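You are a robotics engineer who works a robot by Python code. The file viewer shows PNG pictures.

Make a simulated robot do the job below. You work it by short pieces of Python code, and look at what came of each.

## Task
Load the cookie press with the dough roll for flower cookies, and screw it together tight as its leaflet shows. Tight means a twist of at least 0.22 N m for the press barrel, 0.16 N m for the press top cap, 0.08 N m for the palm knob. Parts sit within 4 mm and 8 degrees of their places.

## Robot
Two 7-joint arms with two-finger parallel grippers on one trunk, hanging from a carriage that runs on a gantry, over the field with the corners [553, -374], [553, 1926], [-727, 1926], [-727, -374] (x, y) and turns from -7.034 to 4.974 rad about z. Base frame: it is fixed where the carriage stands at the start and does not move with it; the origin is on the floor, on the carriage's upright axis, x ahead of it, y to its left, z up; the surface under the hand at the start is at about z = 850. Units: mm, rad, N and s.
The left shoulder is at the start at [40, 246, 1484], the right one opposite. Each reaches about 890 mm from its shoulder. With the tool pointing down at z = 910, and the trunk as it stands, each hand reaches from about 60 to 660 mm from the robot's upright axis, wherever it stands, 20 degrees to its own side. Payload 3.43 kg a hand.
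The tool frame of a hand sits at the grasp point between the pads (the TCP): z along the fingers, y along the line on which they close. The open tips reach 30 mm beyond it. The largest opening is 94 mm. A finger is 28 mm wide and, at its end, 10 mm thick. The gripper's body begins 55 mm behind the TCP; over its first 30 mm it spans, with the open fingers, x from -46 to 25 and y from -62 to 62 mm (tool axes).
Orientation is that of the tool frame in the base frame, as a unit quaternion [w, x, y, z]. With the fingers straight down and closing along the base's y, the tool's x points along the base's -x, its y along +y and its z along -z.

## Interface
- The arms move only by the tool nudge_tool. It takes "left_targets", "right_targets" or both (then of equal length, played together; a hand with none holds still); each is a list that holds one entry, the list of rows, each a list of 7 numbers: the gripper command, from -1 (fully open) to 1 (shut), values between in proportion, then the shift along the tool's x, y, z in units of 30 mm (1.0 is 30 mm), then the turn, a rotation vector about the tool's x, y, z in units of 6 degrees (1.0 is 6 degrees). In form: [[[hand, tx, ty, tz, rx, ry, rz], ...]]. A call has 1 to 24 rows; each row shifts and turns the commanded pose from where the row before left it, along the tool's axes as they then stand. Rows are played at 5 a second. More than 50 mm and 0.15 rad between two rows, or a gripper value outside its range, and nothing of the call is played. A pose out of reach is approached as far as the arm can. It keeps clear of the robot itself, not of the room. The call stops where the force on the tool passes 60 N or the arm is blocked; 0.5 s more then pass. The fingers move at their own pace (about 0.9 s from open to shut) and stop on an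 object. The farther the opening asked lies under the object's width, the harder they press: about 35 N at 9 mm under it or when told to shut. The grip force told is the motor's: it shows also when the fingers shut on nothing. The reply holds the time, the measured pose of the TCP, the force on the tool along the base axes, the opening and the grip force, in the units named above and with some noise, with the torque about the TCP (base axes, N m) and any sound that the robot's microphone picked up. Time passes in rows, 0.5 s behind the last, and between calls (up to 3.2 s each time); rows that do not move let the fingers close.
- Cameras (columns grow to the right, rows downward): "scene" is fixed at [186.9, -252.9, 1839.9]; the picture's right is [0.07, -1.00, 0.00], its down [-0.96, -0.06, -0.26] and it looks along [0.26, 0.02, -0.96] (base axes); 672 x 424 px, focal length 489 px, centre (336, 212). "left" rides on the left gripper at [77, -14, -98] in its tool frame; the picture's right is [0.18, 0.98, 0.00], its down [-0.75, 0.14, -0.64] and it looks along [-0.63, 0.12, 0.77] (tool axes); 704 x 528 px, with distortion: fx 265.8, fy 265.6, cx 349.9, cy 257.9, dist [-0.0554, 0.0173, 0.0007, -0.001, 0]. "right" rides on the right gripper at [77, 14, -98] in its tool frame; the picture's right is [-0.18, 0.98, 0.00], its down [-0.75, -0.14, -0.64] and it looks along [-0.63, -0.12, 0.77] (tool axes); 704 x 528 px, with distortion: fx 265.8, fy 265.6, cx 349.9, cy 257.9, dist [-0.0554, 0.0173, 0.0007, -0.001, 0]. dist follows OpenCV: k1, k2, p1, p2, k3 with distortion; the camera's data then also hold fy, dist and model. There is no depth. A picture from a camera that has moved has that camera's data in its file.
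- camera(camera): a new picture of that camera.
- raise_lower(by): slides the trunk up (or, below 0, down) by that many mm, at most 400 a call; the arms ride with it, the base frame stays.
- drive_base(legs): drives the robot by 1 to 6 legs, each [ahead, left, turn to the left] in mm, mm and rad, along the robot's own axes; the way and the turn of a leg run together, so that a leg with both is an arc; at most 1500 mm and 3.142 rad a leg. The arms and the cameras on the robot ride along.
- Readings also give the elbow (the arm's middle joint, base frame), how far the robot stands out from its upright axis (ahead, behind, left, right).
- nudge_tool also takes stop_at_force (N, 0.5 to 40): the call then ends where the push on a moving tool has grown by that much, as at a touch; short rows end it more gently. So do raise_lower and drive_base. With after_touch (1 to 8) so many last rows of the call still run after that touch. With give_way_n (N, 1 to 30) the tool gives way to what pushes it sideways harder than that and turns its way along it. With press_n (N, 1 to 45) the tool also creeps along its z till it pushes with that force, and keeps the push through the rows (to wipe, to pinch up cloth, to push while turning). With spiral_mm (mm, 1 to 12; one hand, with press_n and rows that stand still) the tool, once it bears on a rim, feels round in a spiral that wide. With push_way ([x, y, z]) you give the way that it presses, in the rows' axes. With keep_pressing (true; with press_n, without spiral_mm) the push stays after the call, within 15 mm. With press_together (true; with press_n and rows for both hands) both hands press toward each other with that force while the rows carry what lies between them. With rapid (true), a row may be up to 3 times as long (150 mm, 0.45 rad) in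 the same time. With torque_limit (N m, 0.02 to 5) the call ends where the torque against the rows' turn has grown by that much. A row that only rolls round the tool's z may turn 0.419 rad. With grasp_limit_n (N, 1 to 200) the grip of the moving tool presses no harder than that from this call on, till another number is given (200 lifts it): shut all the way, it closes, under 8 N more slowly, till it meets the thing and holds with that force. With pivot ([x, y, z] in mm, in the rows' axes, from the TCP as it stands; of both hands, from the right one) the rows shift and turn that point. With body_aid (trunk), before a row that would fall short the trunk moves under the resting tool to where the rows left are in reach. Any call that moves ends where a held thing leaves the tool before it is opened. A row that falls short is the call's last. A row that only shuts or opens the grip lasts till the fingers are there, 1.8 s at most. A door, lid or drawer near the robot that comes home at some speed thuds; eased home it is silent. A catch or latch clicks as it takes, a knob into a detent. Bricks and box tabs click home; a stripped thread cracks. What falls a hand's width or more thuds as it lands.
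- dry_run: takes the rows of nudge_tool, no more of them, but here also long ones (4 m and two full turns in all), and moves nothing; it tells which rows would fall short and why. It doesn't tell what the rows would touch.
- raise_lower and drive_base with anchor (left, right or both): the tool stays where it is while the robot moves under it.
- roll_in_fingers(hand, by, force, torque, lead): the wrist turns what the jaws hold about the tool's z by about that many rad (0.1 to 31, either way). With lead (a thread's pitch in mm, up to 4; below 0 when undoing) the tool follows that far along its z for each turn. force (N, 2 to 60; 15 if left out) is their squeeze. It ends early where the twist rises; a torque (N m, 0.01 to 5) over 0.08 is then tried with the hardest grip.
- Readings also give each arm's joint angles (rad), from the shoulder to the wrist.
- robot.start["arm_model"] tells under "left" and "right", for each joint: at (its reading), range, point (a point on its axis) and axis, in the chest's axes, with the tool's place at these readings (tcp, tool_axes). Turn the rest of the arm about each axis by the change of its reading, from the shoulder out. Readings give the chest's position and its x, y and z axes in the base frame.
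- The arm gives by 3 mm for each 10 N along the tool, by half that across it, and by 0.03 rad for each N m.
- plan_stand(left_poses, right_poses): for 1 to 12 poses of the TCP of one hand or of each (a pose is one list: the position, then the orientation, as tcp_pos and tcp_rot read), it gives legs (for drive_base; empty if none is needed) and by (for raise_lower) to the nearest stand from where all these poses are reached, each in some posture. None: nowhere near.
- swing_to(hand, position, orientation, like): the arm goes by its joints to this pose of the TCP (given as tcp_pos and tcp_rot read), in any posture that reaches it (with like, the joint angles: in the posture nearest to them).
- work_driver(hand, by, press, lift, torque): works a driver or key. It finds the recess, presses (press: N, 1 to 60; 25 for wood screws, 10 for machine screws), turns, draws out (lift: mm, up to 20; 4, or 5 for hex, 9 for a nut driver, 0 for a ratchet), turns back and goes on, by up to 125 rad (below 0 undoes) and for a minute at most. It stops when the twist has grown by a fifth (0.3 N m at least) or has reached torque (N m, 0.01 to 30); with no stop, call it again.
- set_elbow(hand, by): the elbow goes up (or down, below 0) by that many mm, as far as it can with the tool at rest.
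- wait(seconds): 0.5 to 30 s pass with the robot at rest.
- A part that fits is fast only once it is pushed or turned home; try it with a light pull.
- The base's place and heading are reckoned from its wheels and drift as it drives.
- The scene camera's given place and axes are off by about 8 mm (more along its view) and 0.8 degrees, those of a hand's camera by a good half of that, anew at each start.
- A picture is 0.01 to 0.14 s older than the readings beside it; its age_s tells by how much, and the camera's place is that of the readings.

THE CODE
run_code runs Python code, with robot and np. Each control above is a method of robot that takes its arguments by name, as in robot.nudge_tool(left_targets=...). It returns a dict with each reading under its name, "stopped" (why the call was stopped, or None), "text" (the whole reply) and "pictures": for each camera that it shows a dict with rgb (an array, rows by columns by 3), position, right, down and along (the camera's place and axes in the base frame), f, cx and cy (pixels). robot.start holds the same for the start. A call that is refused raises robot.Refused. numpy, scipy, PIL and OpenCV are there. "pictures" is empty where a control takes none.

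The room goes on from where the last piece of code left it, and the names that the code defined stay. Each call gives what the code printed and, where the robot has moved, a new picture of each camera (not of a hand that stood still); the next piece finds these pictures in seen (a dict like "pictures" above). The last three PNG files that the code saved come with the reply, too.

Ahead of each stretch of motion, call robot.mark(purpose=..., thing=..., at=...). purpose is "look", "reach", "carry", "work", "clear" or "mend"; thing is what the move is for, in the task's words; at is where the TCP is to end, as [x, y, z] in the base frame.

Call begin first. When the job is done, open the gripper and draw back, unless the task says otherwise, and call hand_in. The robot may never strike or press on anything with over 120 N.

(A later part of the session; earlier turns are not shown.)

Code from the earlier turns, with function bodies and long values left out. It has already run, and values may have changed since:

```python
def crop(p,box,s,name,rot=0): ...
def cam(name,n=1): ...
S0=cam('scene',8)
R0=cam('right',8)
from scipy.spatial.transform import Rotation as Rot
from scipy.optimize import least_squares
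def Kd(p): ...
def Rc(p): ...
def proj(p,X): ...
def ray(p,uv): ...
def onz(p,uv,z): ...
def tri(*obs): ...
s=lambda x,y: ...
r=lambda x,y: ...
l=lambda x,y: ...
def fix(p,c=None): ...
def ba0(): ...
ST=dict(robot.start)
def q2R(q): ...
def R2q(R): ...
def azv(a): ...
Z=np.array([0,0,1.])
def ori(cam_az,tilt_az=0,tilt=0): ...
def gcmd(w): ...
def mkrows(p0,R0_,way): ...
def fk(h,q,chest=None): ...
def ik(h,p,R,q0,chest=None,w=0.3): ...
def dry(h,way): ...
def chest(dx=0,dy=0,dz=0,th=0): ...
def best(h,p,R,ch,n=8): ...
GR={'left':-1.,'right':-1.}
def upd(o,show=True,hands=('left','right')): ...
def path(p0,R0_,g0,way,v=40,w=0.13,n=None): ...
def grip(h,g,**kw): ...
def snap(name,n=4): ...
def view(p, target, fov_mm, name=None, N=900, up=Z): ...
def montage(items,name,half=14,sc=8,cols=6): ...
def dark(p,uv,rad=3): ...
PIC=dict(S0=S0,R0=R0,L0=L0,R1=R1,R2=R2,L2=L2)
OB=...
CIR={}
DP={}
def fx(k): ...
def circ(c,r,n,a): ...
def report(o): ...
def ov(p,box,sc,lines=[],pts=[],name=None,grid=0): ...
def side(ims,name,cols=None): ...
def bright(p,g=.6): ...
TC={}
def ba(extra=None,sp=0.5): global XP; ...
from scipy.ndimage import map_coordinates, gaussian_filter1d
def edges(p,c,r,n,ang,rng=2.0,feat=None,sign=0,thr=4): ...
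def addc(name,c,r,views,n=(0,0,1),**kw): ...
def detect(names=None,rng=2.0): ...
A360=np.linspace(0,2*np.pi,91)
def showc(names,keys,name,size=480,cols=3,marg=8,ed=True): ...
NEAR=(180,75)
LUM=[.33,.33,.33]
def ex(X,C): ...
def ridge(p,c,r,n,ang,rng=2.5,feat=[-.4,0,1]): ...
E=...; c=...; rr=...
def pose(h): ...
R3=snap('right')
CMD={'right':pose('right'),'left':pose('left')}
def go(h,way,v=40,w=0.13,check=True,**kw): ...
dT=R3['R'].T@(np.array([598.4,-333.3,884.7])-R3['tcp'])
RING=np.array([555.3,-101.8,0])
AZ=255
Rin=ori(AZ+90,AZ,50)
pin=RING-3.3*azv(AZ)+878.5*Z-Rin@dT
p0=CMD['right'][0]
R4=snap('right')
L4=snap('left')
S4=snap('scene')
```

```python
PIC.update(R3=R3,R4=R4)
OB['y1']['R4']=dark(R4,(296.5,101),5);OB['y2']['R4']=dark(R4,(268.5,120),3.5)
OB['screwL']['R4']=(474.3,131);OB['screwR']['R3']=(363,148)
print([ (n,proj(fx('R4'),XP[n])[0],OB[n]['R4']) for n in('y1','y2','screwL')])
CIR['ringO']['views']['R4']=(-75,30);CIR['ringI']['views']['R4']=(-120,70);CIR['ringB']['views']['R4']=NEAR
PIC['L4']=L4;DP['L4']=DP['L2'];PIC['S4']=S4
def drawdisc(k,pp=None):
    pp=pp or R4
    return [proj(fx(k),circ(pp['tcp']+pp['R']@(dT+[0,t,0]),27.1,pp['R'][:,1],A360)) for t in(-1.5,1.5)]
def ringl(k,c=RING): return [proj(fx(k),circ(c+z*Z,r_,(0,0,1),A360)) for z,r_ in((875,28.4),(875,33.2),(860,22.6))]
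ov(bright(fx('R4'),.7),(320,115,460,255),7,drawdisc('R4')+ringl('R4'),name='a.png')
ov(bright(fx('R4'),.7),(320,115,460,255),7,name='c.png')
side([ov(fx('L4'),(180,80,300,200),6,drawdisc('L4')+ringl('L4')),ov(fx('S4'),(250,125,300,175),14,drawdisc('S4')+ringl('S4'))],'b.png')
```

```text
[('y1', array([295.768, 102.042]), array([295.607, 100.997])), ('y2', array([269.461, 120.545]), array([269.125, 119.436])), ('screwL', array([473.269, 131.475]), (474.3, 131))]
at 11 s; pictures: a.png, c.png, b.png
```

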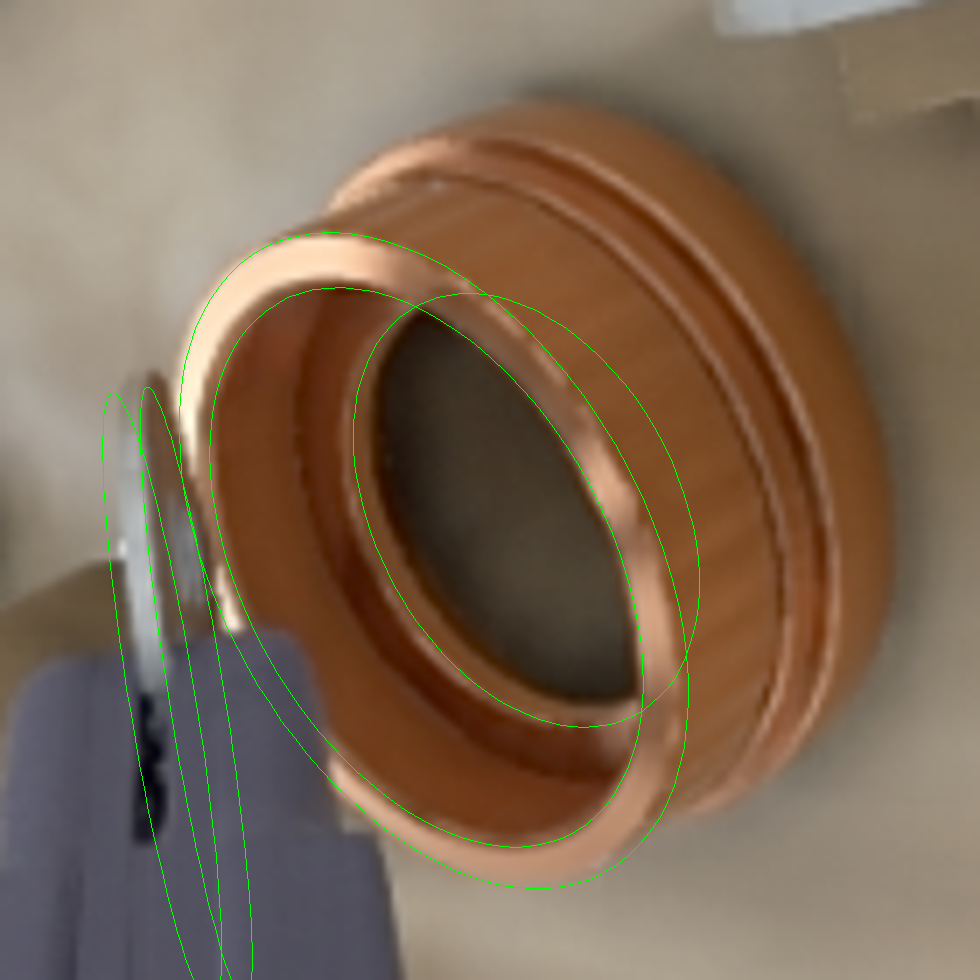

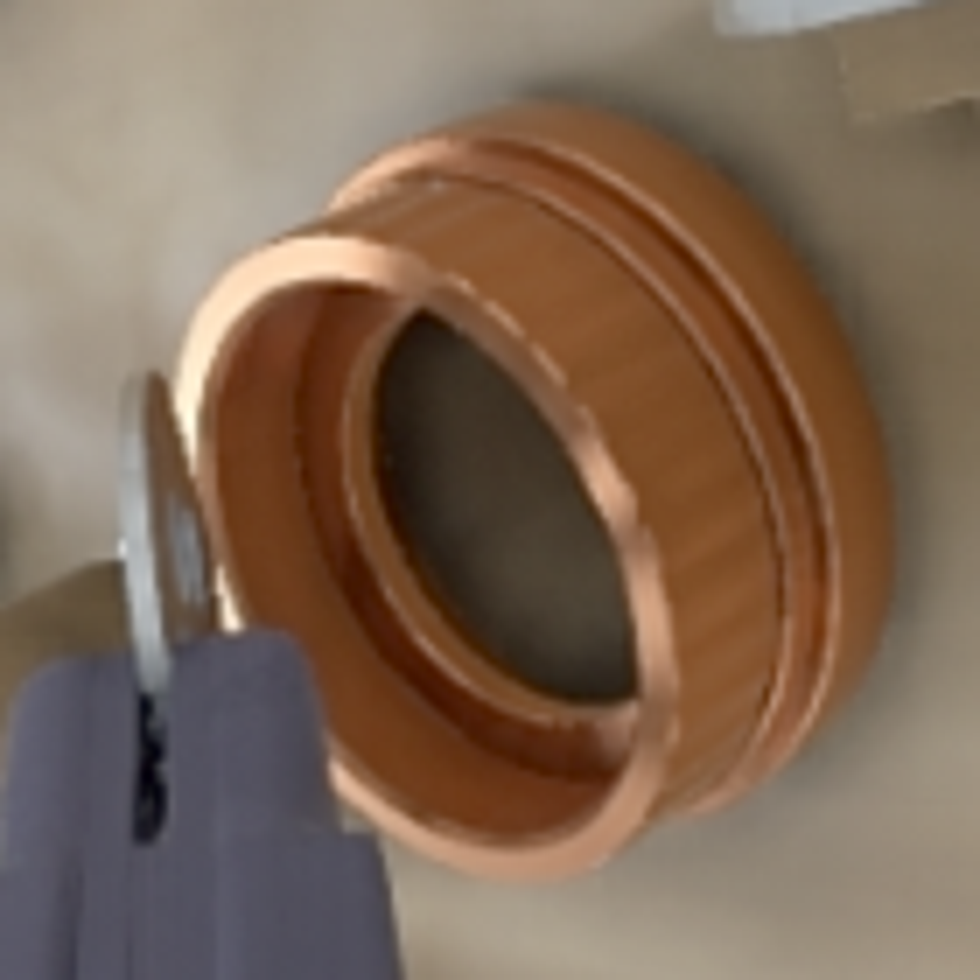

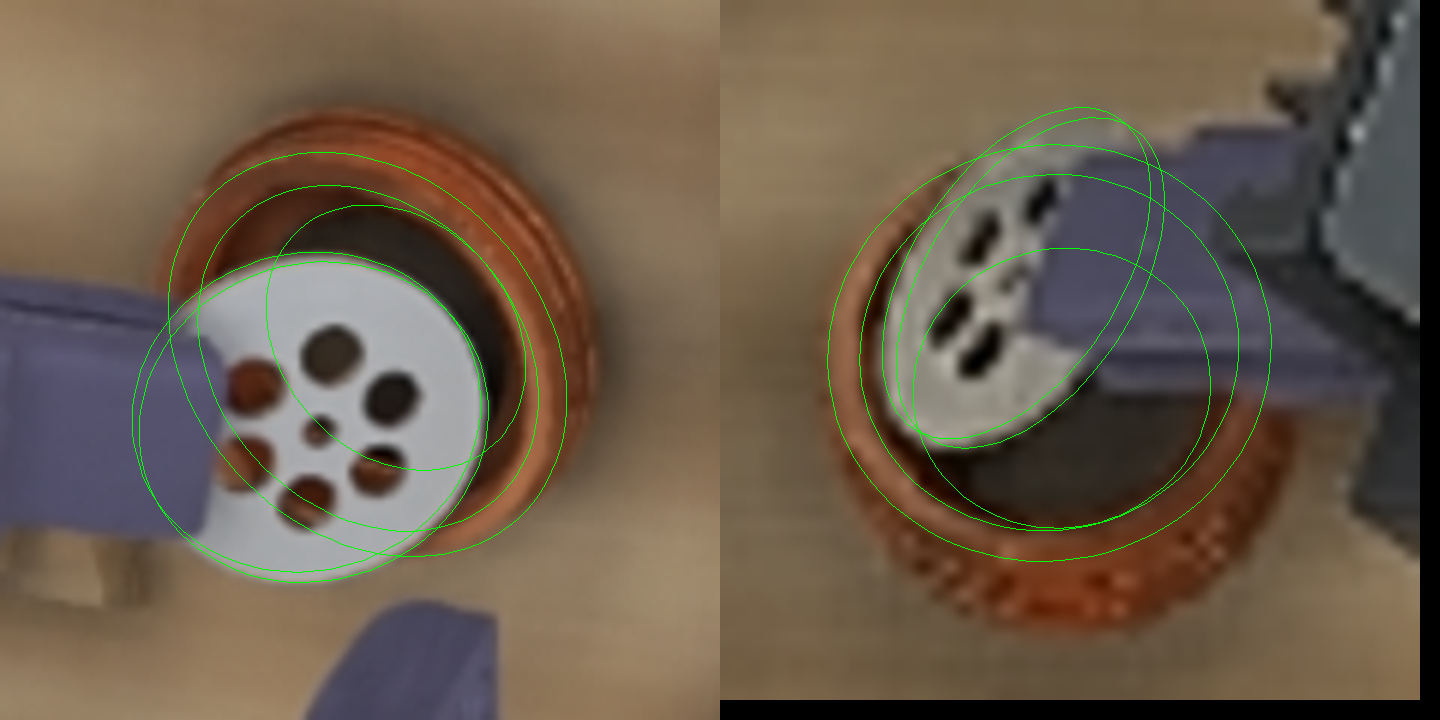

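```python
addc('ledgeO',(555.3,-101.8,861),28.4,dict(R4=(-15,65)),feat=LUM,sign=1,thr=1.5)
ex0=ex
def ex(X,C): return np.r_[ex0(X,C),(C['ledgeO'][[0,1,3]]-C['ringI'][[0,1,3]])/.1]
CIR['ringI']['views']['R4']=(-110,75)
L4_=PIC.pop('L4');S4_=PIC.pop('S4')
for it in range(2):
    detect(['ringO','ringI','ringB','ledgeO'],rng=2);o=ba(ex)
report(o)
PIC['L4']=L4;DP['L4']=DP['L2'];PIC['S4']=S4
showc(['ringO','ringI','ringB','ledgeO'],['R4'],'a.png',900,1)
nrm=R4['R'][:,1]*np.sign(R4['R'][2,1]);c=R4['tcp']+R4['R']@dT+1.5*nrm
ang=np.radians(np.arange(0,360,6.));Pw=circ(c,27.1,nrm,ang);ang=ang[(Pw-c)@R4['R'][:,2]>-15]
e=edges(fx('L4'),c,27.1,nrm,ang,2,feat=[0,0,1],sign=-1)
F=fx('L4')
oo=least_squares(lambda x:((proj(F,circ(c+R4['R']@[x[0],0,x[1]],x[2],nrm,e[0]))-e[1])*e[2]).sum(1),[0,0,27.1]);print('disc off tool x,z, r',oo.x,oo.fun.std())
ov(bright(fx('R4'),.7),(320,150,380,245),9,drawdisc('R4'),name='b.png')
```

```text
cost 65.48186842559679 958
{'scene': array([ 2.955, -1.796,  2.491, -1.257,  0.093,  0.643]), 'left': array([ 0.564,  0.453, -3.335,  0.005,  0.17 , -0.031]), 'right': array([ 0.994, -5.03 , -3.277, -0.039,  0.692, -0.013]), 'tip': array([-0.37 ,  0.616, -0.007])}
{'R0': array([ 0.271, -0.013, -0.187,  0.004,  0.022,  0.015]), 'L0': array([ 0.52 , -0.087,  0.042,  0.012,  0.055, -0.001]), 'R1': array([-0.092, -0.586,  0.492,  0.027, -0.017, -0.038]), 'R2': array([-0.162, -0.065, -0.643,  0.002,  0.004,  0.035]), 'L2': array([-0.448,  0.356, -0.175, -0.019, -0.044,  0.003]), 'L4': array([-0.376,  0.24 , -0.171, -0.017, -0.037,  0.001]), 'R3': array([ 0.039,  0.063,  0.024, -0.003,  0.002,  0.001]), 'R4': array([ 0.107,  0.054,  0.17 , -0.02 ,  0.005, -0.011])}
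{'screwL': array([ 581.796, -163.053,  855.401]), 'screwR': array([ 582.487, -363.067,  855.309]), 'y1': array([633.369, -23.334, 862.927]), 'y2': array([633.49 ,  41.527, 862.907]), 'caphole': array([ 338.418, -276.417,  873.669]), 'g69': array([ 740.688, -373.282,  936.585]), 'g9b': array([ 696.848, -374.168,  862.228]), 'g8b': array([ 695.037, -239.428,  862.206]), 'gear': array([387.981, -23.505, 858.735])}
ringO [ 555.6 -101.9  875.2] 33.17
ringI [ 555.6 -101.9  874.9] 28.26
ringB [ 555.7 -101.9  848.8] 35.25
ledge [ 555.6 -101.9  856.7] 22.79
barO [ 375.6 -114.3  969.2] 28.26
barI [ 375.6 -114.3  969.2] 24.12
capT [ 338.5 -276.5  865. ] 32.9
capB [ 338.6 -276.4  849.9] 32.28
capH [ 338.5 -276.5  874. ] 6.47
piston [ 427.4 -420.   858.8] 23.82
dough [ 425.6 -204.4  918.3] 21.41
knob [ 475.2 -289.2  872.8] 18.56
ledgeO [ 555.6 -101.9  862.8] 28.26
disc off tool x,z, r [-0.067 -1.111 27.327] 0.13202139498037382
at 11 s; pictures: a.png, b.png
```

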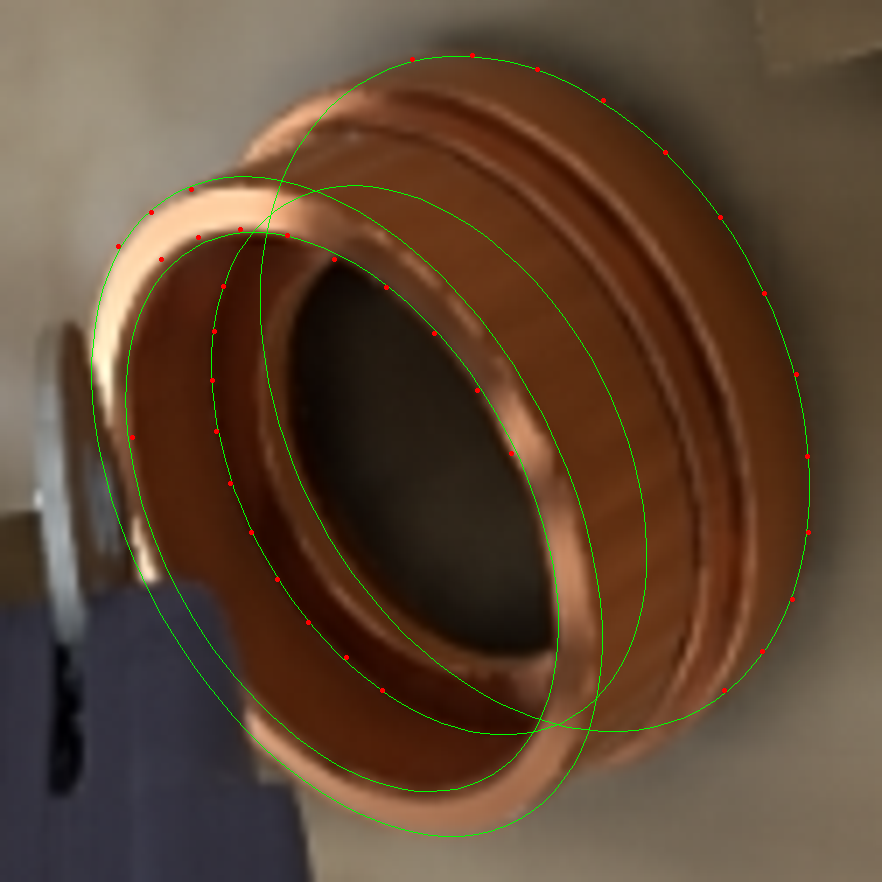

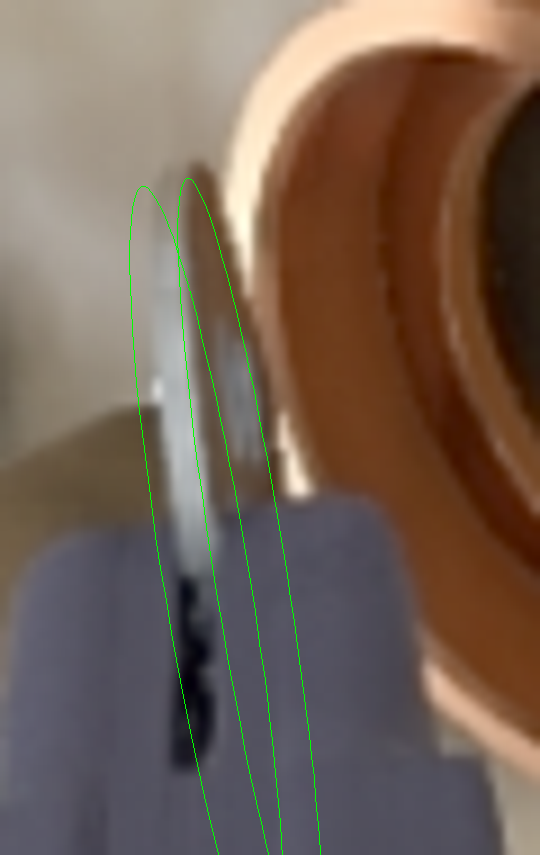

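```python
RING=np.array([555.6,-101.9,0]);dT=np.array([-1.1,.8,46.8])
pin=RING-3.2*azv(AZ)+881.3*Z-Rin@dT;print(pin)
err=pose('right')[0]-CMD['right'][0];print(err)
o=go('right',[(pin-err+2*azv(AZ)+7*Z,Rin),(pin-err,Rin)],v=5,stop_at_force=3)
R5=snap('right');L5=snap('left');PIC.update(R5=R5,L5=L5);DP['L5']=DP['L2']
def ringl(k,c=None):
    c=RING if c is None else c
    return [proj(fx(k),circ(c+z*Z,r_,(0,0,1),A360)) for z,r_ in((875,28.3),(875,33.2))]
side([ov(bright(fx('R5'),.7),(280,110,440,270),5,ringl('R5')),ov(fx('L5'),(190,80,300,190),7,drawdisc('L5',R5)+ringl('L5'))],'a.png')
```

```text
[ 548.345 -133.226  911.995]
[ 0.842  0.526 -0.431]
stopped: None
right [549.3, -134.3, 912.1] az 344.7 z [ 0.203  0.739 -0.642] F [-0.4, -0.1, 0.6] M [0.0, 0.01, 0.0] open 0.9 grip 35.0 q [1.101, 0.717, -1.772, 1.333, -0.326, 0.358, -0.672]
   right joints allow a turn about the tool's z of : [4.712, -2.793]
   at [ 548.8 -134.4  913.2] err [ 1.3 -0.7  0.7] [-0.13 -0.11 -0.09] chest z 1383.9
at 12 s; pictures: scene, right, a.png
```

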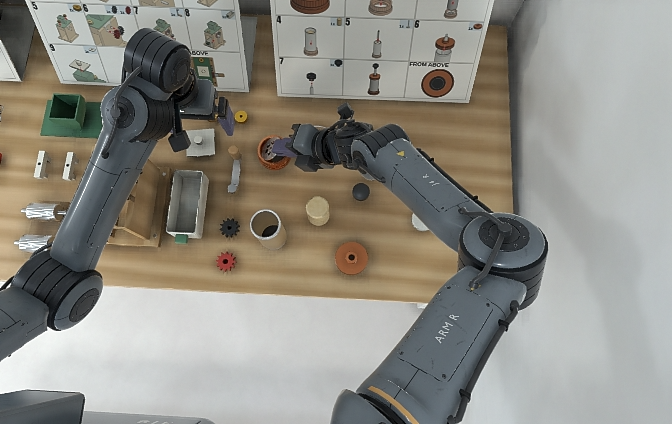

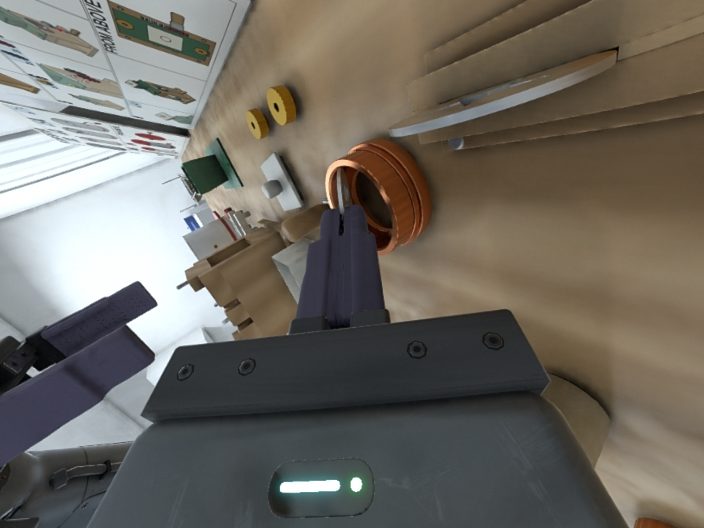

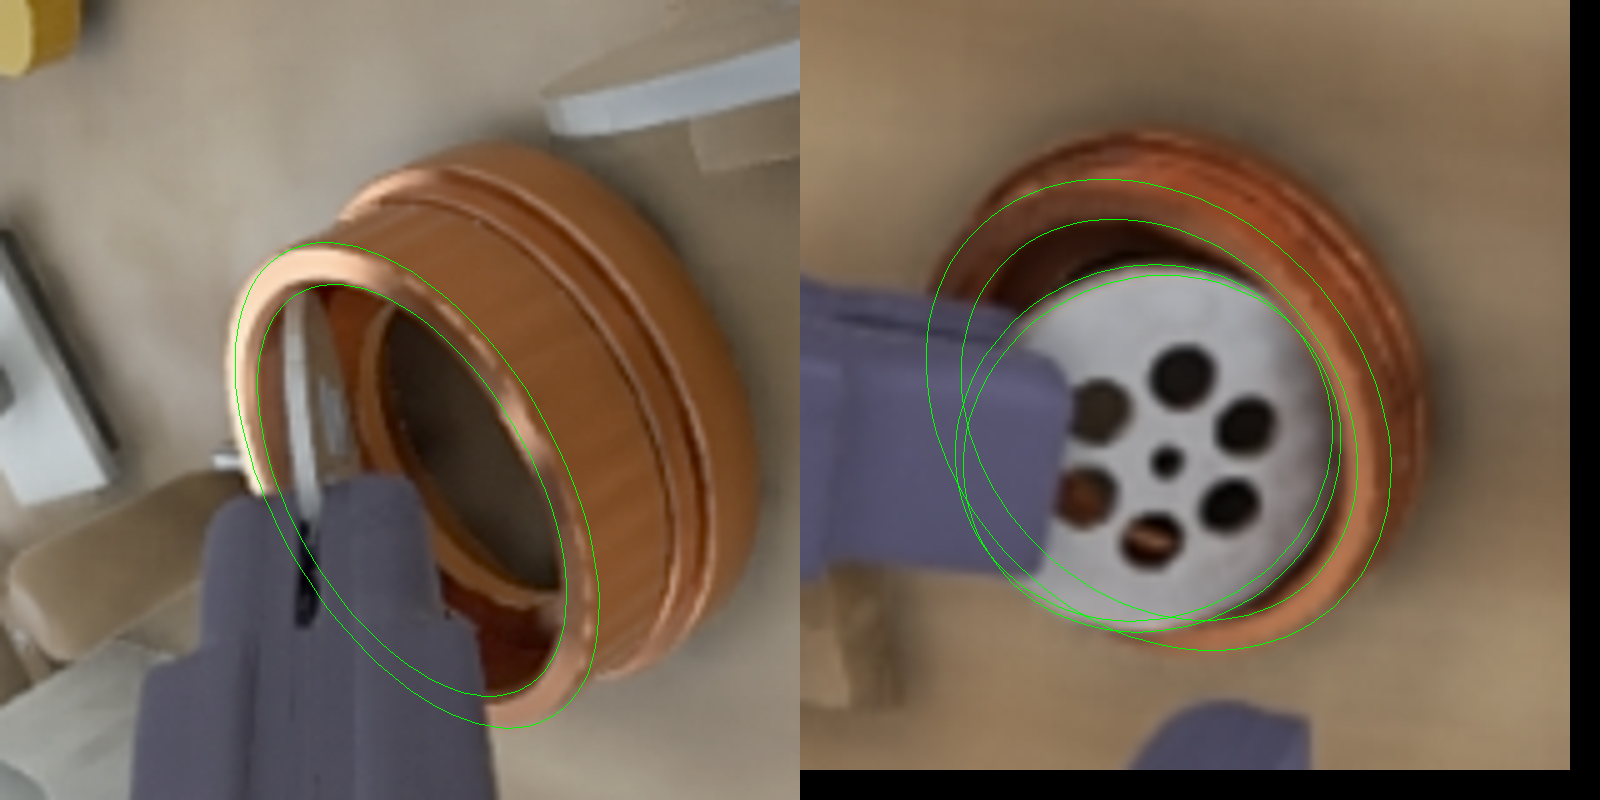

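```python
def play(h,wp,**kw):
    p,R=CMD[h];rows=mkrows(p,R,wp);assert len(rows)<=24,len(rows)
    o=robot.nudge_tool(**{h+'_targets':[rows]},**kw);GR[h]=wp[-1][2]
    upd(o,hands=(h,));m=pose(h)
    CMD[h]=m if (o.get('stopped') or 'press_n' in kw or 'give_way_n' in kw or np.linalg.norm(m[0]-wp[-1][0])>4) else wp[-1][:2]
    print('   at',m[0].round(1),'err',(m[0]-wp[-1][0]).round(1),'chest z',ST['chest position'][2])
    return o
p0=CMD['right'][0];u=azv(AZ);g=gcmd(14);p1=p0-3.8*u-4.2*Z;zt=Rin[:,2]
robot.mark(purpose='clear',thing='flower disc',at=list(p1-40*zt))
o=play('right',[(p0,Rin,g),((p0+p1)/2,Rin,g),(p1,Rin,g),(p1,Rin,g),(p1-4*zt,Rin,g),(p1-10*zt,Rin,g),(p1-18*zt,Rin,g),(p1-29*zt,Rin,g),(p1-40*zt,Rin,g)])
R6=snap('right');L6=snap('left');PIC.update(R6=R6,L6=L6);DP['L6']=DP['L2']
side([ov(bright(fx('R6'),.7),(280,80,440,240),5,ringl('R6')),ov(fx('L6'),(190,80,300,190),7,ringl('L6'))],'a.png')
```

```text
stopped: None
right [541.1, -158.9, 935.1] az 344.7 z [ 0.203  0.739 -0.642] F [0.2, -0.3, 0.9] M [0.0, 0.01, 0.03] open 14.0 grip 0.0 q [1.147, 0.803, -1.794, 1.415, -0.335, 0.368, -0.663]
   right joints allow a turn about the tool's z of : [4.538, -2.793]
   at [ 541.3 -157.3  935.2] err [0.7 2.4 1.2] chest z 1384.9
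at 15 s; pictures: scene, right, a.png
```

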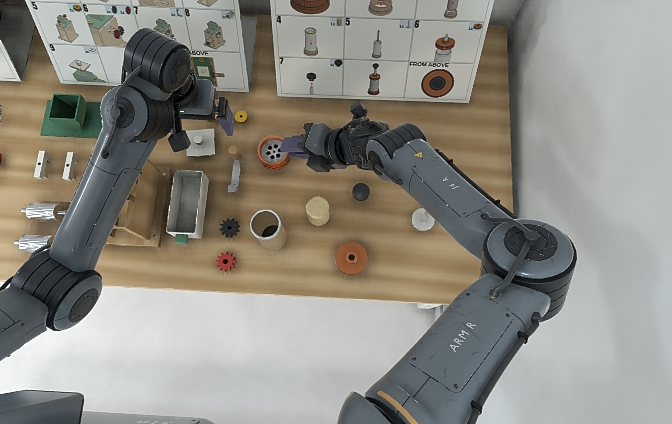

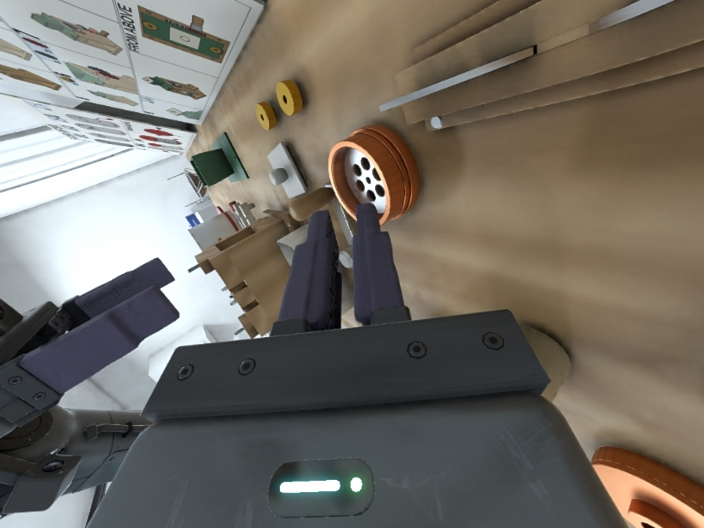

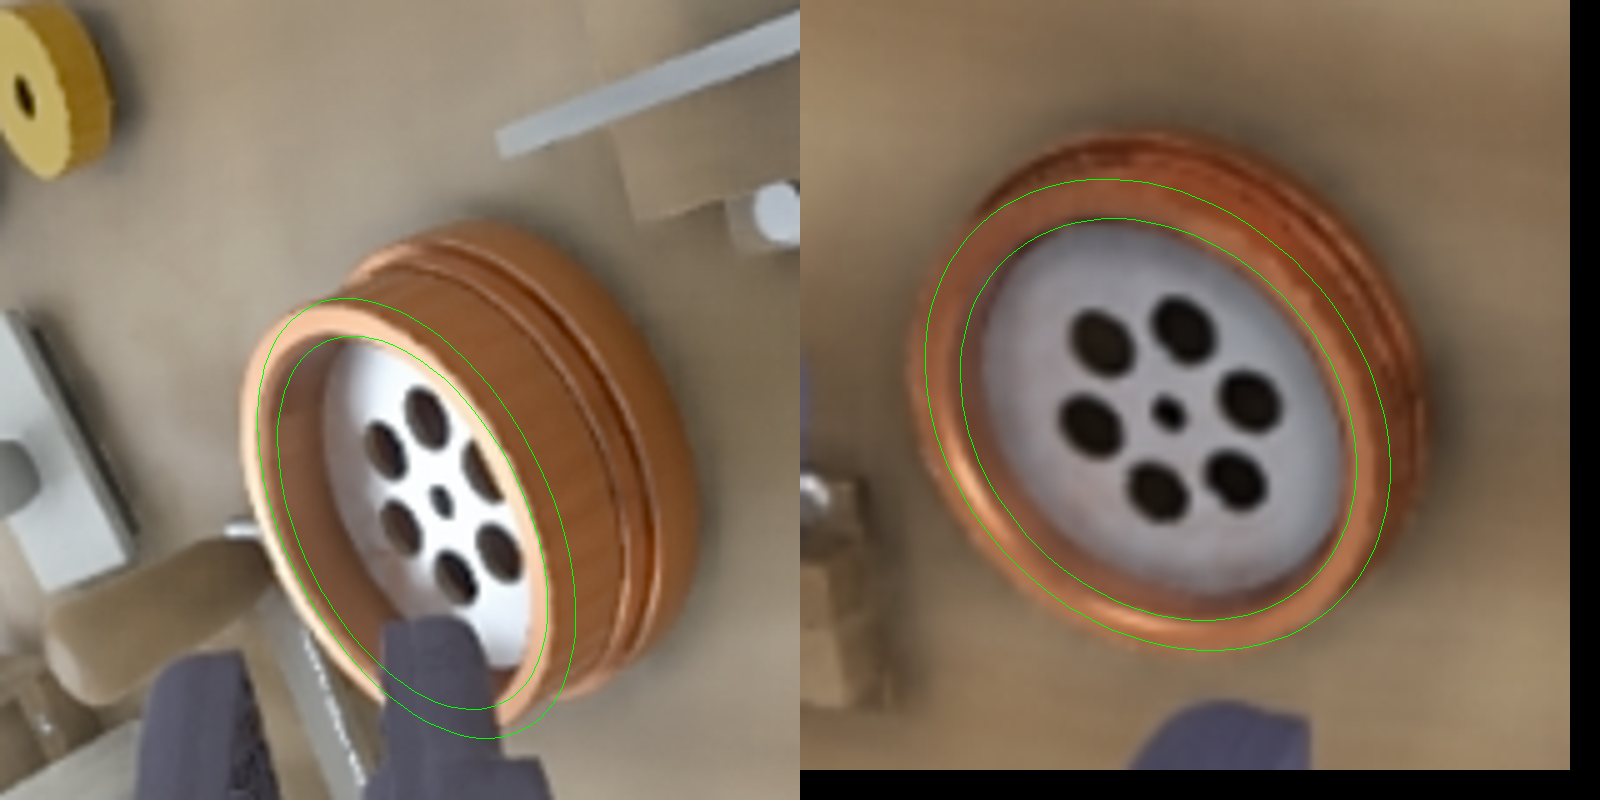

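```python
hs=[(1102,344),(1183,329),(1250,402),(1235,480),(1157,492),(1092,427)]
H=np.array([onz(fx('L6'),dark(L6,(190+(x-800)/7-.5,80+y/7-.5),6),865.3) for x,y in hs]);c=H.mean(0)
print(c,np.linalg.norm(H-c,axis=1))
print(tri((fx('L6'),dark(L6,(190+368/7-.5,80+413/7-.5),4)),(fx('R6'),dark(R6,(280+441/5-.5,80+500/5-.5),4))))
S6=snap('scene')
def boxl(p,tcp,R,lo=(-46,-62,-85),hi=(25,62,-55)):
    L=[]
    import itertools
    for ax in range(3):
        o_=[i for i in range(3) if i!=ax]
        for a,b in itertools.product((0,1),(0,1)):
            Pp=np.zeros((10,3));Pp[:,ax]=np.linspace(lo[ax],hi[ax],10);Pp[:,o_[0]]=(lo,hi)[a][o_[0]];Pp[:,o_[1]]=(lo,hi)[b][o_[1]]
            L.append(proj(p,tcp+Pp@R.T))
    return L
ov(bright(S6,.55),(270,90,430,200),8,boxl(fix(S6),R6['tcp'],R6['R']),name='a.png')
ov(bright(S0,.55),(420,60,580,230),6,boxl(fix(S0),R0['tcp'],R0['R']),name='b.png')
ov(bright(L6,.55),(0,0,300,300),3,name='c.png')
```

```text
[ 556.087 -103.52   865.3  ] [12.468 12.646 12.422 12.589 12.513 12.571]
(array([ 556.4, -102.9,  866.8]), [[0.3, 0.9], [0.8, 0.9]])
at 15 s; pictures: a.png, b.png, c.png
```

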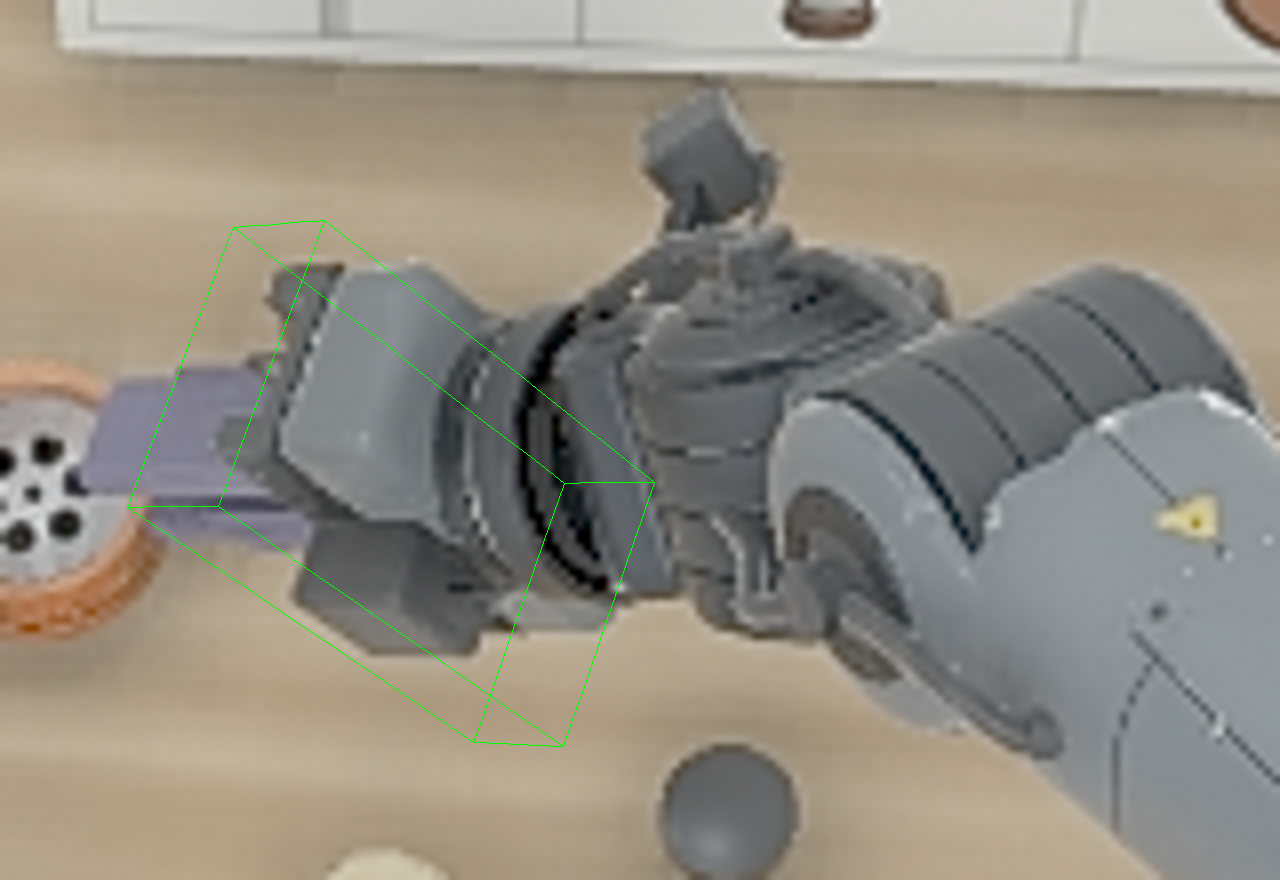

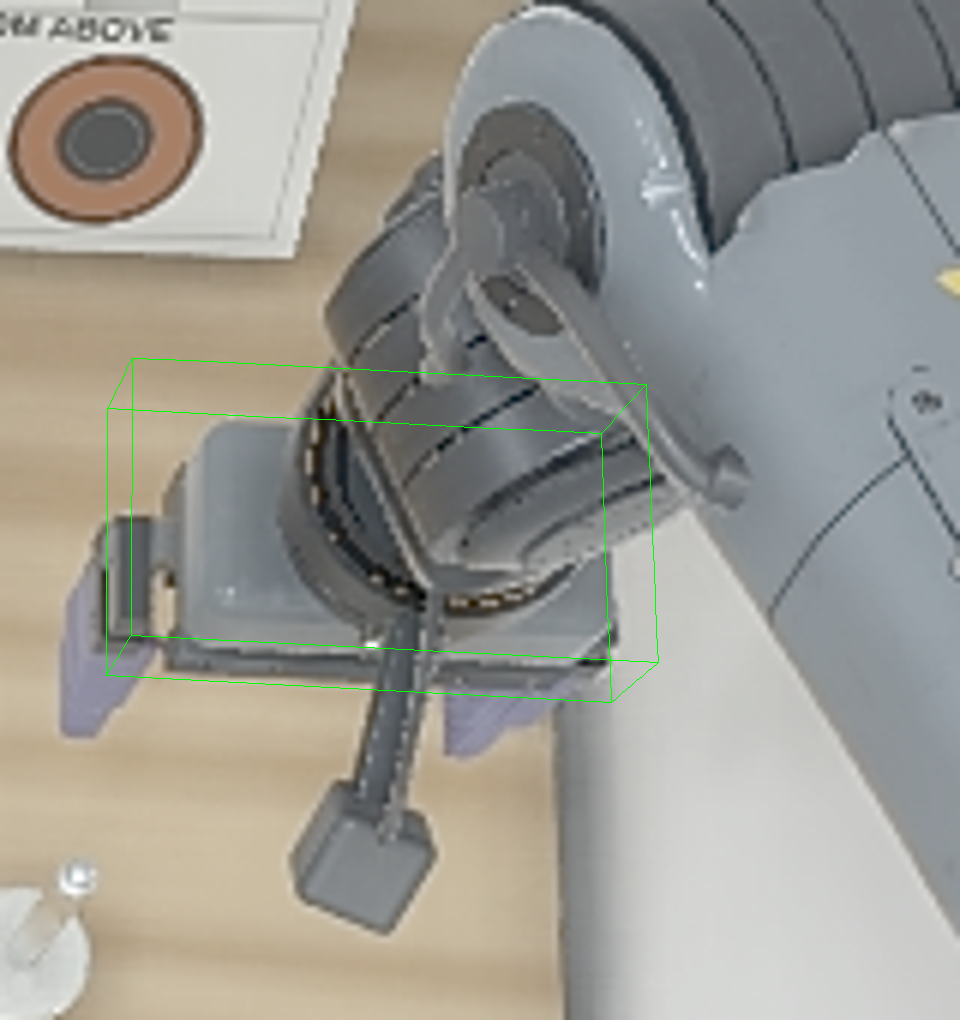

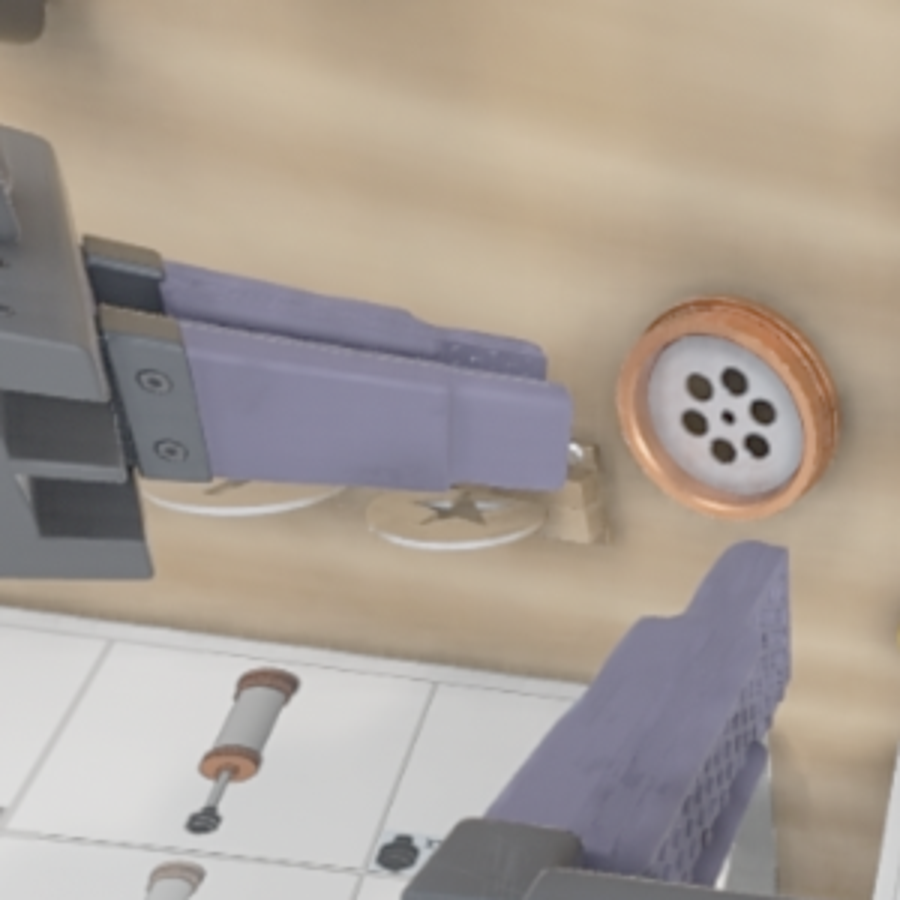

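```python
print('pin',tri((fx('S0'),(126,185.5)),(fx('L0'),(538,45)),(fx('L2'),(662,42))))
print('frame corner',onz(fx('S0'),(124,227.5),975),onz(fx('S0'),(80,224),985))
print('crank',tri((fx('S0'),(233,151)),(fx('L0'),(324,123)),(fx('L2'),(317,148))))
def go2(wl,wr,v=40,w=.13,run=True,**kw):
    n=max(len(path(*CMD[h],GR[h],wy,v,w)) for h,wy in(('left',wl),('right',wr)))
    WP={h:path(*CMD[h],GR[h],wy,v,w,n) for h,wy in(('left',wl),('right',wr))}
    a={h+'_targets':[mkrows(*CMD[h],WP[h])] for h in WP};assert n<=24,n
    t=robot.dry_run(**a)['text'];print(n,t)
    if not run: return
    assert 'every row' in t
    o=robot.nudge_tool(**a,**kw);upd(o)
    for h in WP:
        wp=WP[h];GR[h]=wp[-1][2];m=pose(h)
        CMD[h]=m if (o.get('stopped') or np.linalg.norm(m[0]-wp[-1][0])>4) else wp[-1][:2]
        print('  ',h,'at',m[0].round(1),'err',(m[0]-wp[-1][0]).round(1),np.degrees(Rot.from_matrix(m[1]@wp[-1][1].T).as_rotvec()).round(2),'chest z',ST['chest position'][2])
    return o
BAR=np.array([375.6,-114.3,0]);LAZ=170
RL=ori(LAZ+180,LAZ,67);pL=RING+15*azv(LAZ)+884.6*Z
WL=[((550,40,1070),ori(110,165,10)),((545,65,1060),ori(30,165,30),gcmd(82))]
WR=[((505,-150,1005),ori(345,AZ,25),gcmd(50)),(BAR+1020*Z,ori(345),gcmd(78))]
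go2(WL,WR,w=.14,run=False)
WL2=[((480,0,1000),ori(0,168,55)),(pL-80*RL[:,2],RL),(pL,RL)]
print(dry('left',[a[:2] for a in WL+WL2]))
q=np.array(ST['left_joint angles'])
for p_,R_,g_ in path(*CMD['left'],-1,WL+WL2)[::3]:
    q,e=ik('left',p_,R_,q);pts=fk('left',q)[2];print(p_.round(),round(e,1),q.round(2),pts[3].round(),pts[4].round())
```

```text
pin (array([428.7, 139.6, 993. ]), [[-0.4, -0.7], [1.3, -1.4], [-3.5, -0.9]])
frame corner [353.585 137.954 975.   ] [353.693 213.028 985.   ]
crank (array([543.2, -22.8, 891.9]), [[0.2, -0.7], [0.2, -0.4], [0.3, -1.1]])
21 left hand would fall short: row 2, 3, 4, 5, 6, 7, 8, 9, 10, 11, 12, 13, 14, 15, 16, 17, 18, 19, 20, 21 (row 2: the arm would meet the robot's body; short by 5.0 mm and 0.122 rad; another posture of the arm reaches the last pose; with body_aid the robot looks for a place from which the rows are in reach)
left hand would fall short: row 1, 2, 3, 4, 5 (row 1: the arm would meet the robot's body; short by 39.0 mm and 1.204 rad; another posture of the arm reaches the last pose; with body_aid the robot looks for a place from which the rows are in reach)
[ 537.    8. 1055.] 0.7 [ 0.53 -0.23 -0.39  1.45  0.   -2.01  0.39] [ 230.  157. 1117.] [ 472.   39. 1211.]
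[ 544.   20. 1063.] 0.0 [ 0.51 -0.24 -0.33  1.49 -0.16 -1.99  0.1 ] [ 227.  158. 1114.] [ 472.   56. 1217.]
[ 548.   31. 1068.] 0.0 [ 0.49 -0.25 -0.26  1.54 -0.32 -1.97 -0.2 ] [ 220.  155. 1111.] [ 471.   75. 1219.]
[ 550.   40. 1070.] 0.0 [ 0.46 -0.28 -0.17  1.58 -0.48 -1.95 -0.52] [ 212.  148. 1108.] [ 468.   94. 1218.]
[ 550.   49. 1069.] 0.0 [ 0.42 -0.25 -0.18  1.64 -0.65 -1.9  -0.75] [ 203.  158. 1099.] [ 459.  107. 1214.]
[ 549.   57. 1067.] 0.0 [ 0.38 -0.22 -0.16  1.7  -0.82 -1.82 -0.99] [ 193.  169. 1091.] [ 448.  125. 1209.]
[ 547.   64. 1064.] 0.0 [ 0.35 -0.19 -0.13  1.75 -1.   -1.72 -1.22] [ 183.  179. 1083.] [ 439.  146. 1203.]
[ 540.   62. 1056.] 0.0 [ 0.34 -0.   -0.27  1.81 -1.1  -1.51 -1.3 ] [ 182.  238. 1075.] [ 426.  162. 1201.]
[ 496.   25. 1023.] 0.0 [ 0.79  0.55 -1.36  1.96 -0.31 -1.27 -1.23] [ 262.  398. 1175.] [ 353.  128. 1165.]
[472. -47. 958.] 0.0 [ 1.27  0.14 -2.25  1.72  0.1  -1.36 -0.98] [ 359.  269. 1266.] [ 324.   49. 1089.]
[515. -98. 891.] 0.0 [ 1.14 -0.12 -2.38  1.24  0.14 -1.23 -0.96] [ 334.  184. 1224.] [ 346.   -7. 1014.]
at 15 s; pictures: scene
```

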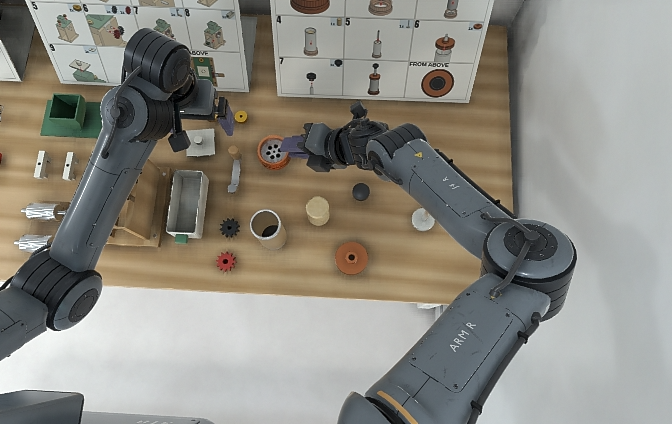

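```python
for WL in ([((548,30,1065),ori(180,160,28)),((548,55,1068),ori(110,165,38)),((545,65,1060),ori(50,165,40),gcmd(82))],
           [((555,30,1075),ori(178,160,40)),((555,55,1078),ori(110,165,48)),((550,65,1075),ori(55,165,50),gcmd(82))]):
    go2(WL,WR,w=.14,run=False)
    print(dry('left',[a[:2] for a in WL+WL2]))
    q=np.array(ST['left_joint angles'])
    for p_,R_,g_ in path(*CMD['left'],-1,WL+WL2)[::3]:
        q,e=ik('left',p_,R_,q);pts=fk('left',q)[2];print(p_.round(),round(e,1),q.round(2),pts[3].round(),pts[4].round(),'cam',(p_+R_@[85,-15,-110]).round())
```

```text
21 every row is in reach
every row is in reach
[ 538.   10. 1056.] 0.0 [ 0.5  -0.22 -0.4   1.49  0.02 -1.97  0.43] [ 224.  162. 1111.] [ 463.   44. 1210.] cam [ 446.   -3. 1161.]
[ 548.   29. 1065.] 0.0 [ 0.33 -0.11 -0.42  1.77  0.01 -1.66  0.43] [ 176.  198. 1077.] [ 410.   86. 1196.] cam [ 425.   28. 1131.]
[ 548.   39. 1066.] 0.0 [ 0.3  -0.05 -0.42  1.82 -0.13 -1.59  0.23] [ 168.  217. 1071.] [ 401.  105. 1191.] cam [ 421.   65. 1118.]
[ 548.   47. 1068.] 0.0 [ 0.29 -0.01 -0.41  1.85 -0.3  -1.54  0.02] [ 165.  233. 1069.] [ 398.  122. 1190.] cam [ 428.  103. 1114.]
[ 548.   53. 1068.] 0.0 [ 0.28  0.04 -0.39  1.88 -0.48 -1.48 -0.19] [ 163.  248. 1067.] [ 397.  141. 1189.] cam [ 445.  135. 1115.]
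[ 548.   58. 1067.] 0.0 [ 0.3   0.07 -0.37  1.88 -0.66 -1.43 -0.39] [ 167.  261. 1069.] [ 402.  156. 1192.] cam [ 468.  156. 1127.]
[ 547.   63. 1065.] 0.0 [ 0.33  0.12 -0.38  1.87 -0.84 -1.39 -0.57] [ 178.  277. 1075.] [ 409.  167. 1198.] cam [ 492.  165. 1142.]
[ 545.   65. 1060.] 0.0 [ 0.39  0.21 -0.45  1.87 -0.97 -1.33 -0.73] [ 193.  304. 1086.] [ 417.  174. 1205.] cam [ 514.  160. 1158.]
[ 526.   53. 1047.] 0.0 [ 0.59  0.5  -0.94  1.94 -0.64 -1.24 -0.89] [ 229.  386. 1138.] [ 386.  156. 1195.] cam [ 498.  128. 1162.]
[ 491.   20. 1018.] 0.0 [ 1.06  0.54 -1.71  1.97 -0.2  -1.25 -0.99] [ 305.  395. 1230.] [ 348.  122. 1162.] cam [ 459.   72. 1144.]
[472. -47. 958.] 0.0 [ 1.29  0.12 -2.26  1.72  0.01 -1.36 -0.88] [ 361.  264. 1272.] [ 326.   44. 1095.] cam [ 421.  -14. 1084.]
[515. -98. 891.] 0.0 [ 1.16 -0.14 -2.4   1.24  0.06 -1.23 -0.87] [ 336.  179. 1230.] [ 347.  -11. 1019.] cam [ 451.  -72. 1012.]
22 every row is in reach
every row is in reach
[ 538.    9. 1057.] 0.0 [ 0.5  -0.22 -0.41  1.49  0.02 -1.97  0.43] [ 225.  162. 1112.] [ 463.   42. 1211.] cam [ 446.   -4. 1161.]
[ 552.   23. 1071.] 0.0 [ 0.35 -0.11 -0.43  1.75  0.01 -1.67  0.43] [ 183.  196. 1080.] [ 414.   81. 1201.] cam [ 428.   23. 1136.]
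[ 555.   34. 1076.] 0.0 [ 0.25  0.   -0.46  1.88 -0.05 -1.4   0.37] [ 153.  234. 1064.] [ 381.  110. 1181.] cam [ 419.   50. 1106.]
[ 555.   43. 1077.] 0.0 [ 0.28  0.1  -0.5   1.9  -0.19 -1.37  0.21] [ 161.  267. 1067.] [ 382.  128. 1181.] cam [ 425.   88. 1099.]
[ 555.   50. 1078.] 0.0 [ 0.32  0.22 -0.55  1.92 -0.32 -1.31  0.06] [ 172.  303. 1076.] [ 384.  147. 1184.] cam [ 438.  123. 1100.]
[ 555.   56. 1078.] 0.0 [ 0.39  0.34 -0.64  1.94 -0.43 -1.24 -0.1 ] [ 188.  341. 1093.] [ 388.  163. 1190.] cam [ 457.  151. 1110.]
[ 554.   62. 1077.] 0.0 [ 0.48  0.43 -0.73  1.94 -0.53 -1.2  -0.26] [ 206.  370. 1114.] [ 393.  173. 1199.] cam [ 477.  166. 1129.]
[ 551.   65. 1076.] 0.0 [ 0.58  0.53 -0.86  1.95 -0.57 -1.15 -0.46] [ 225.  397. 1142.] [ 396.  178. 1207.] cam [ 496.  169. 1151.]
[ 537.   58. 1066.] 0.0 [ 0.74  0.61 -1.13  1.98 -0.45 -1.15 -0.71] [ 249.  418. 1177.] [ 383.  168. 1202.] cam [ 495.  147. 1166.]
[ 502.   32. 1035.] 0.0 [ 1.04  0.59 -1.66  1.99 -0.19 -1.22 -0.92] [ 297.  411. 1233.] [ 353.  138. 1173.] cam [ 466.   96. 1154.]
[477. -12. 988.] 0.0 [ 1.29  0.32 -2.12  1.87 -0.04 -1.3  -0.94] [ 353.  328. 1278.] [ 335.   85. 1131.] cam [ 435.   26. 1116.]
[475. -91. 906.] 0.0 [ 1.2  -0.11 -2.4   1.42  0.07 -1.36 -0.87] [ 343.  188. 1241.] [ 317.   -4. 1032.] cam [ 411.  -65. 1027.]
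at 15 s; pictures: scene
```

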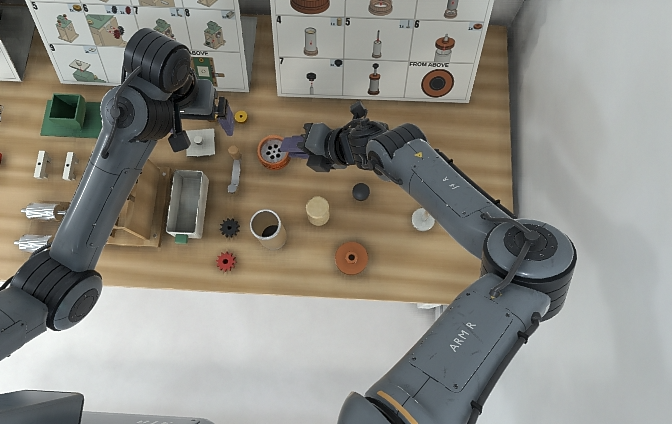

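```python
WL=[((548,30,1065),ori(180,160,28)),((548,55,1068),ori(110,165,38)),((545,65,1060),ori(50,165,40),gcmd(82))]
robot.mark(purpose='reach',thing='press barrel',at=list(BAR+975*Z))
o=go2(WL,WR,w=.14)
def tsnap(h,key,n=4):
    # hand picture whose camera is placed by the commanded pose, so offsets to the tool are exact
    p=cam(h,n);t,R=CMD[h];p['name']=h;p['tcp'],p['R']=t.copy(),R.copy();p['open']=ST[h+'_opening'];p['meas']=pose(h)
    p['position']=t+R@TC[h]['position'];p['right'],p['down'],p['along']=Rc(TC[h])@R.T
    PIC[key]=p;return p
def fitc(k,c,r,mid=0,half=180,free='xy',n=(0,0,1),rng=(4,2,1.5),show=None,step=6.,**kw):
    p=fx(k);x=np.r_[np.array(c,float),r];idx=['xyzr'.index(a) for a in free]
    for rg in rng:
        d=x[:3]-p['position'];ang=np.arctan2(d[1],d[0])+np.radians(mid+np.arange(-half,half,step))
        e=edges(p,x[:3],x[3],n,ang,rg,**kw)
        def f(y):
            z=x.copy();z[idx]=y;return ((proj(p,circ(z[:3],z[3],n,e[0]))-e[1])*e[2]).sum(1)
        oo=least_squares(f,x[idx],loss='soft_l1',f_scale=.3);x[idx]=oo.x
    print(k,free,x.round(2),'n',len(e[0]),'rms %.2f'%oo.fun.std())
    L=proj(p,circ(x[:3],x[3],n,A360));c2=(L.min(0)+L.max(0))/2;h=int((L.max(0)-L.min(0)).max()/2+10)
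    fitc.im=ov(p,(int(c2[0])-h,int(c2[1])-h,int(c2[0])+h,int(c2[1])+h),max(1,round(700/(2*h))),[L],[e[1]],name=show)
    return x
R7=tsnap('right','R7')
```

```text
21 every row is in reach
stopped: None
left [545.4, 65.0, 1058.8] az 55.4 z [ 0.622 -0.162 -0.766] F [-0.4, 1.3, -0.7] M [-0.03, 0.0, -0.01] open 81.6 grip 0.1 q [0.389, 0.211, -0.452, 1.866, -0.962, -1.328, -0.759]
right [375.9, -114.2, 1020.8] az 344.4 z [ 0.005  0.005 -1.   ] F [0.6, -0.2, -0.1] M [-0.02, -0.03, 0.01] open 76.7 grip 0.1 q [1.592, 0.501, -1.923, 2.044, -1.251, -0.141, 0.216]
   left joints allow a turn about the tool's z of : [3.84, -3.84]
   right joints allow a turn about the tool's z of : [2.793, -3.316]
   left at [ 545.2   66.1 1058.6] err [ 0.2  1.1 -1.4] [ 0.2  -0.12  0.09] chest z 1384.4
   right at [ 375.  -114.5 1021. ] err [-0.6 -0.2  1. ] [ 0.17 -0.18 -0.38] chest z 1384.4
at 20 s; pictures: scene, right, left
```

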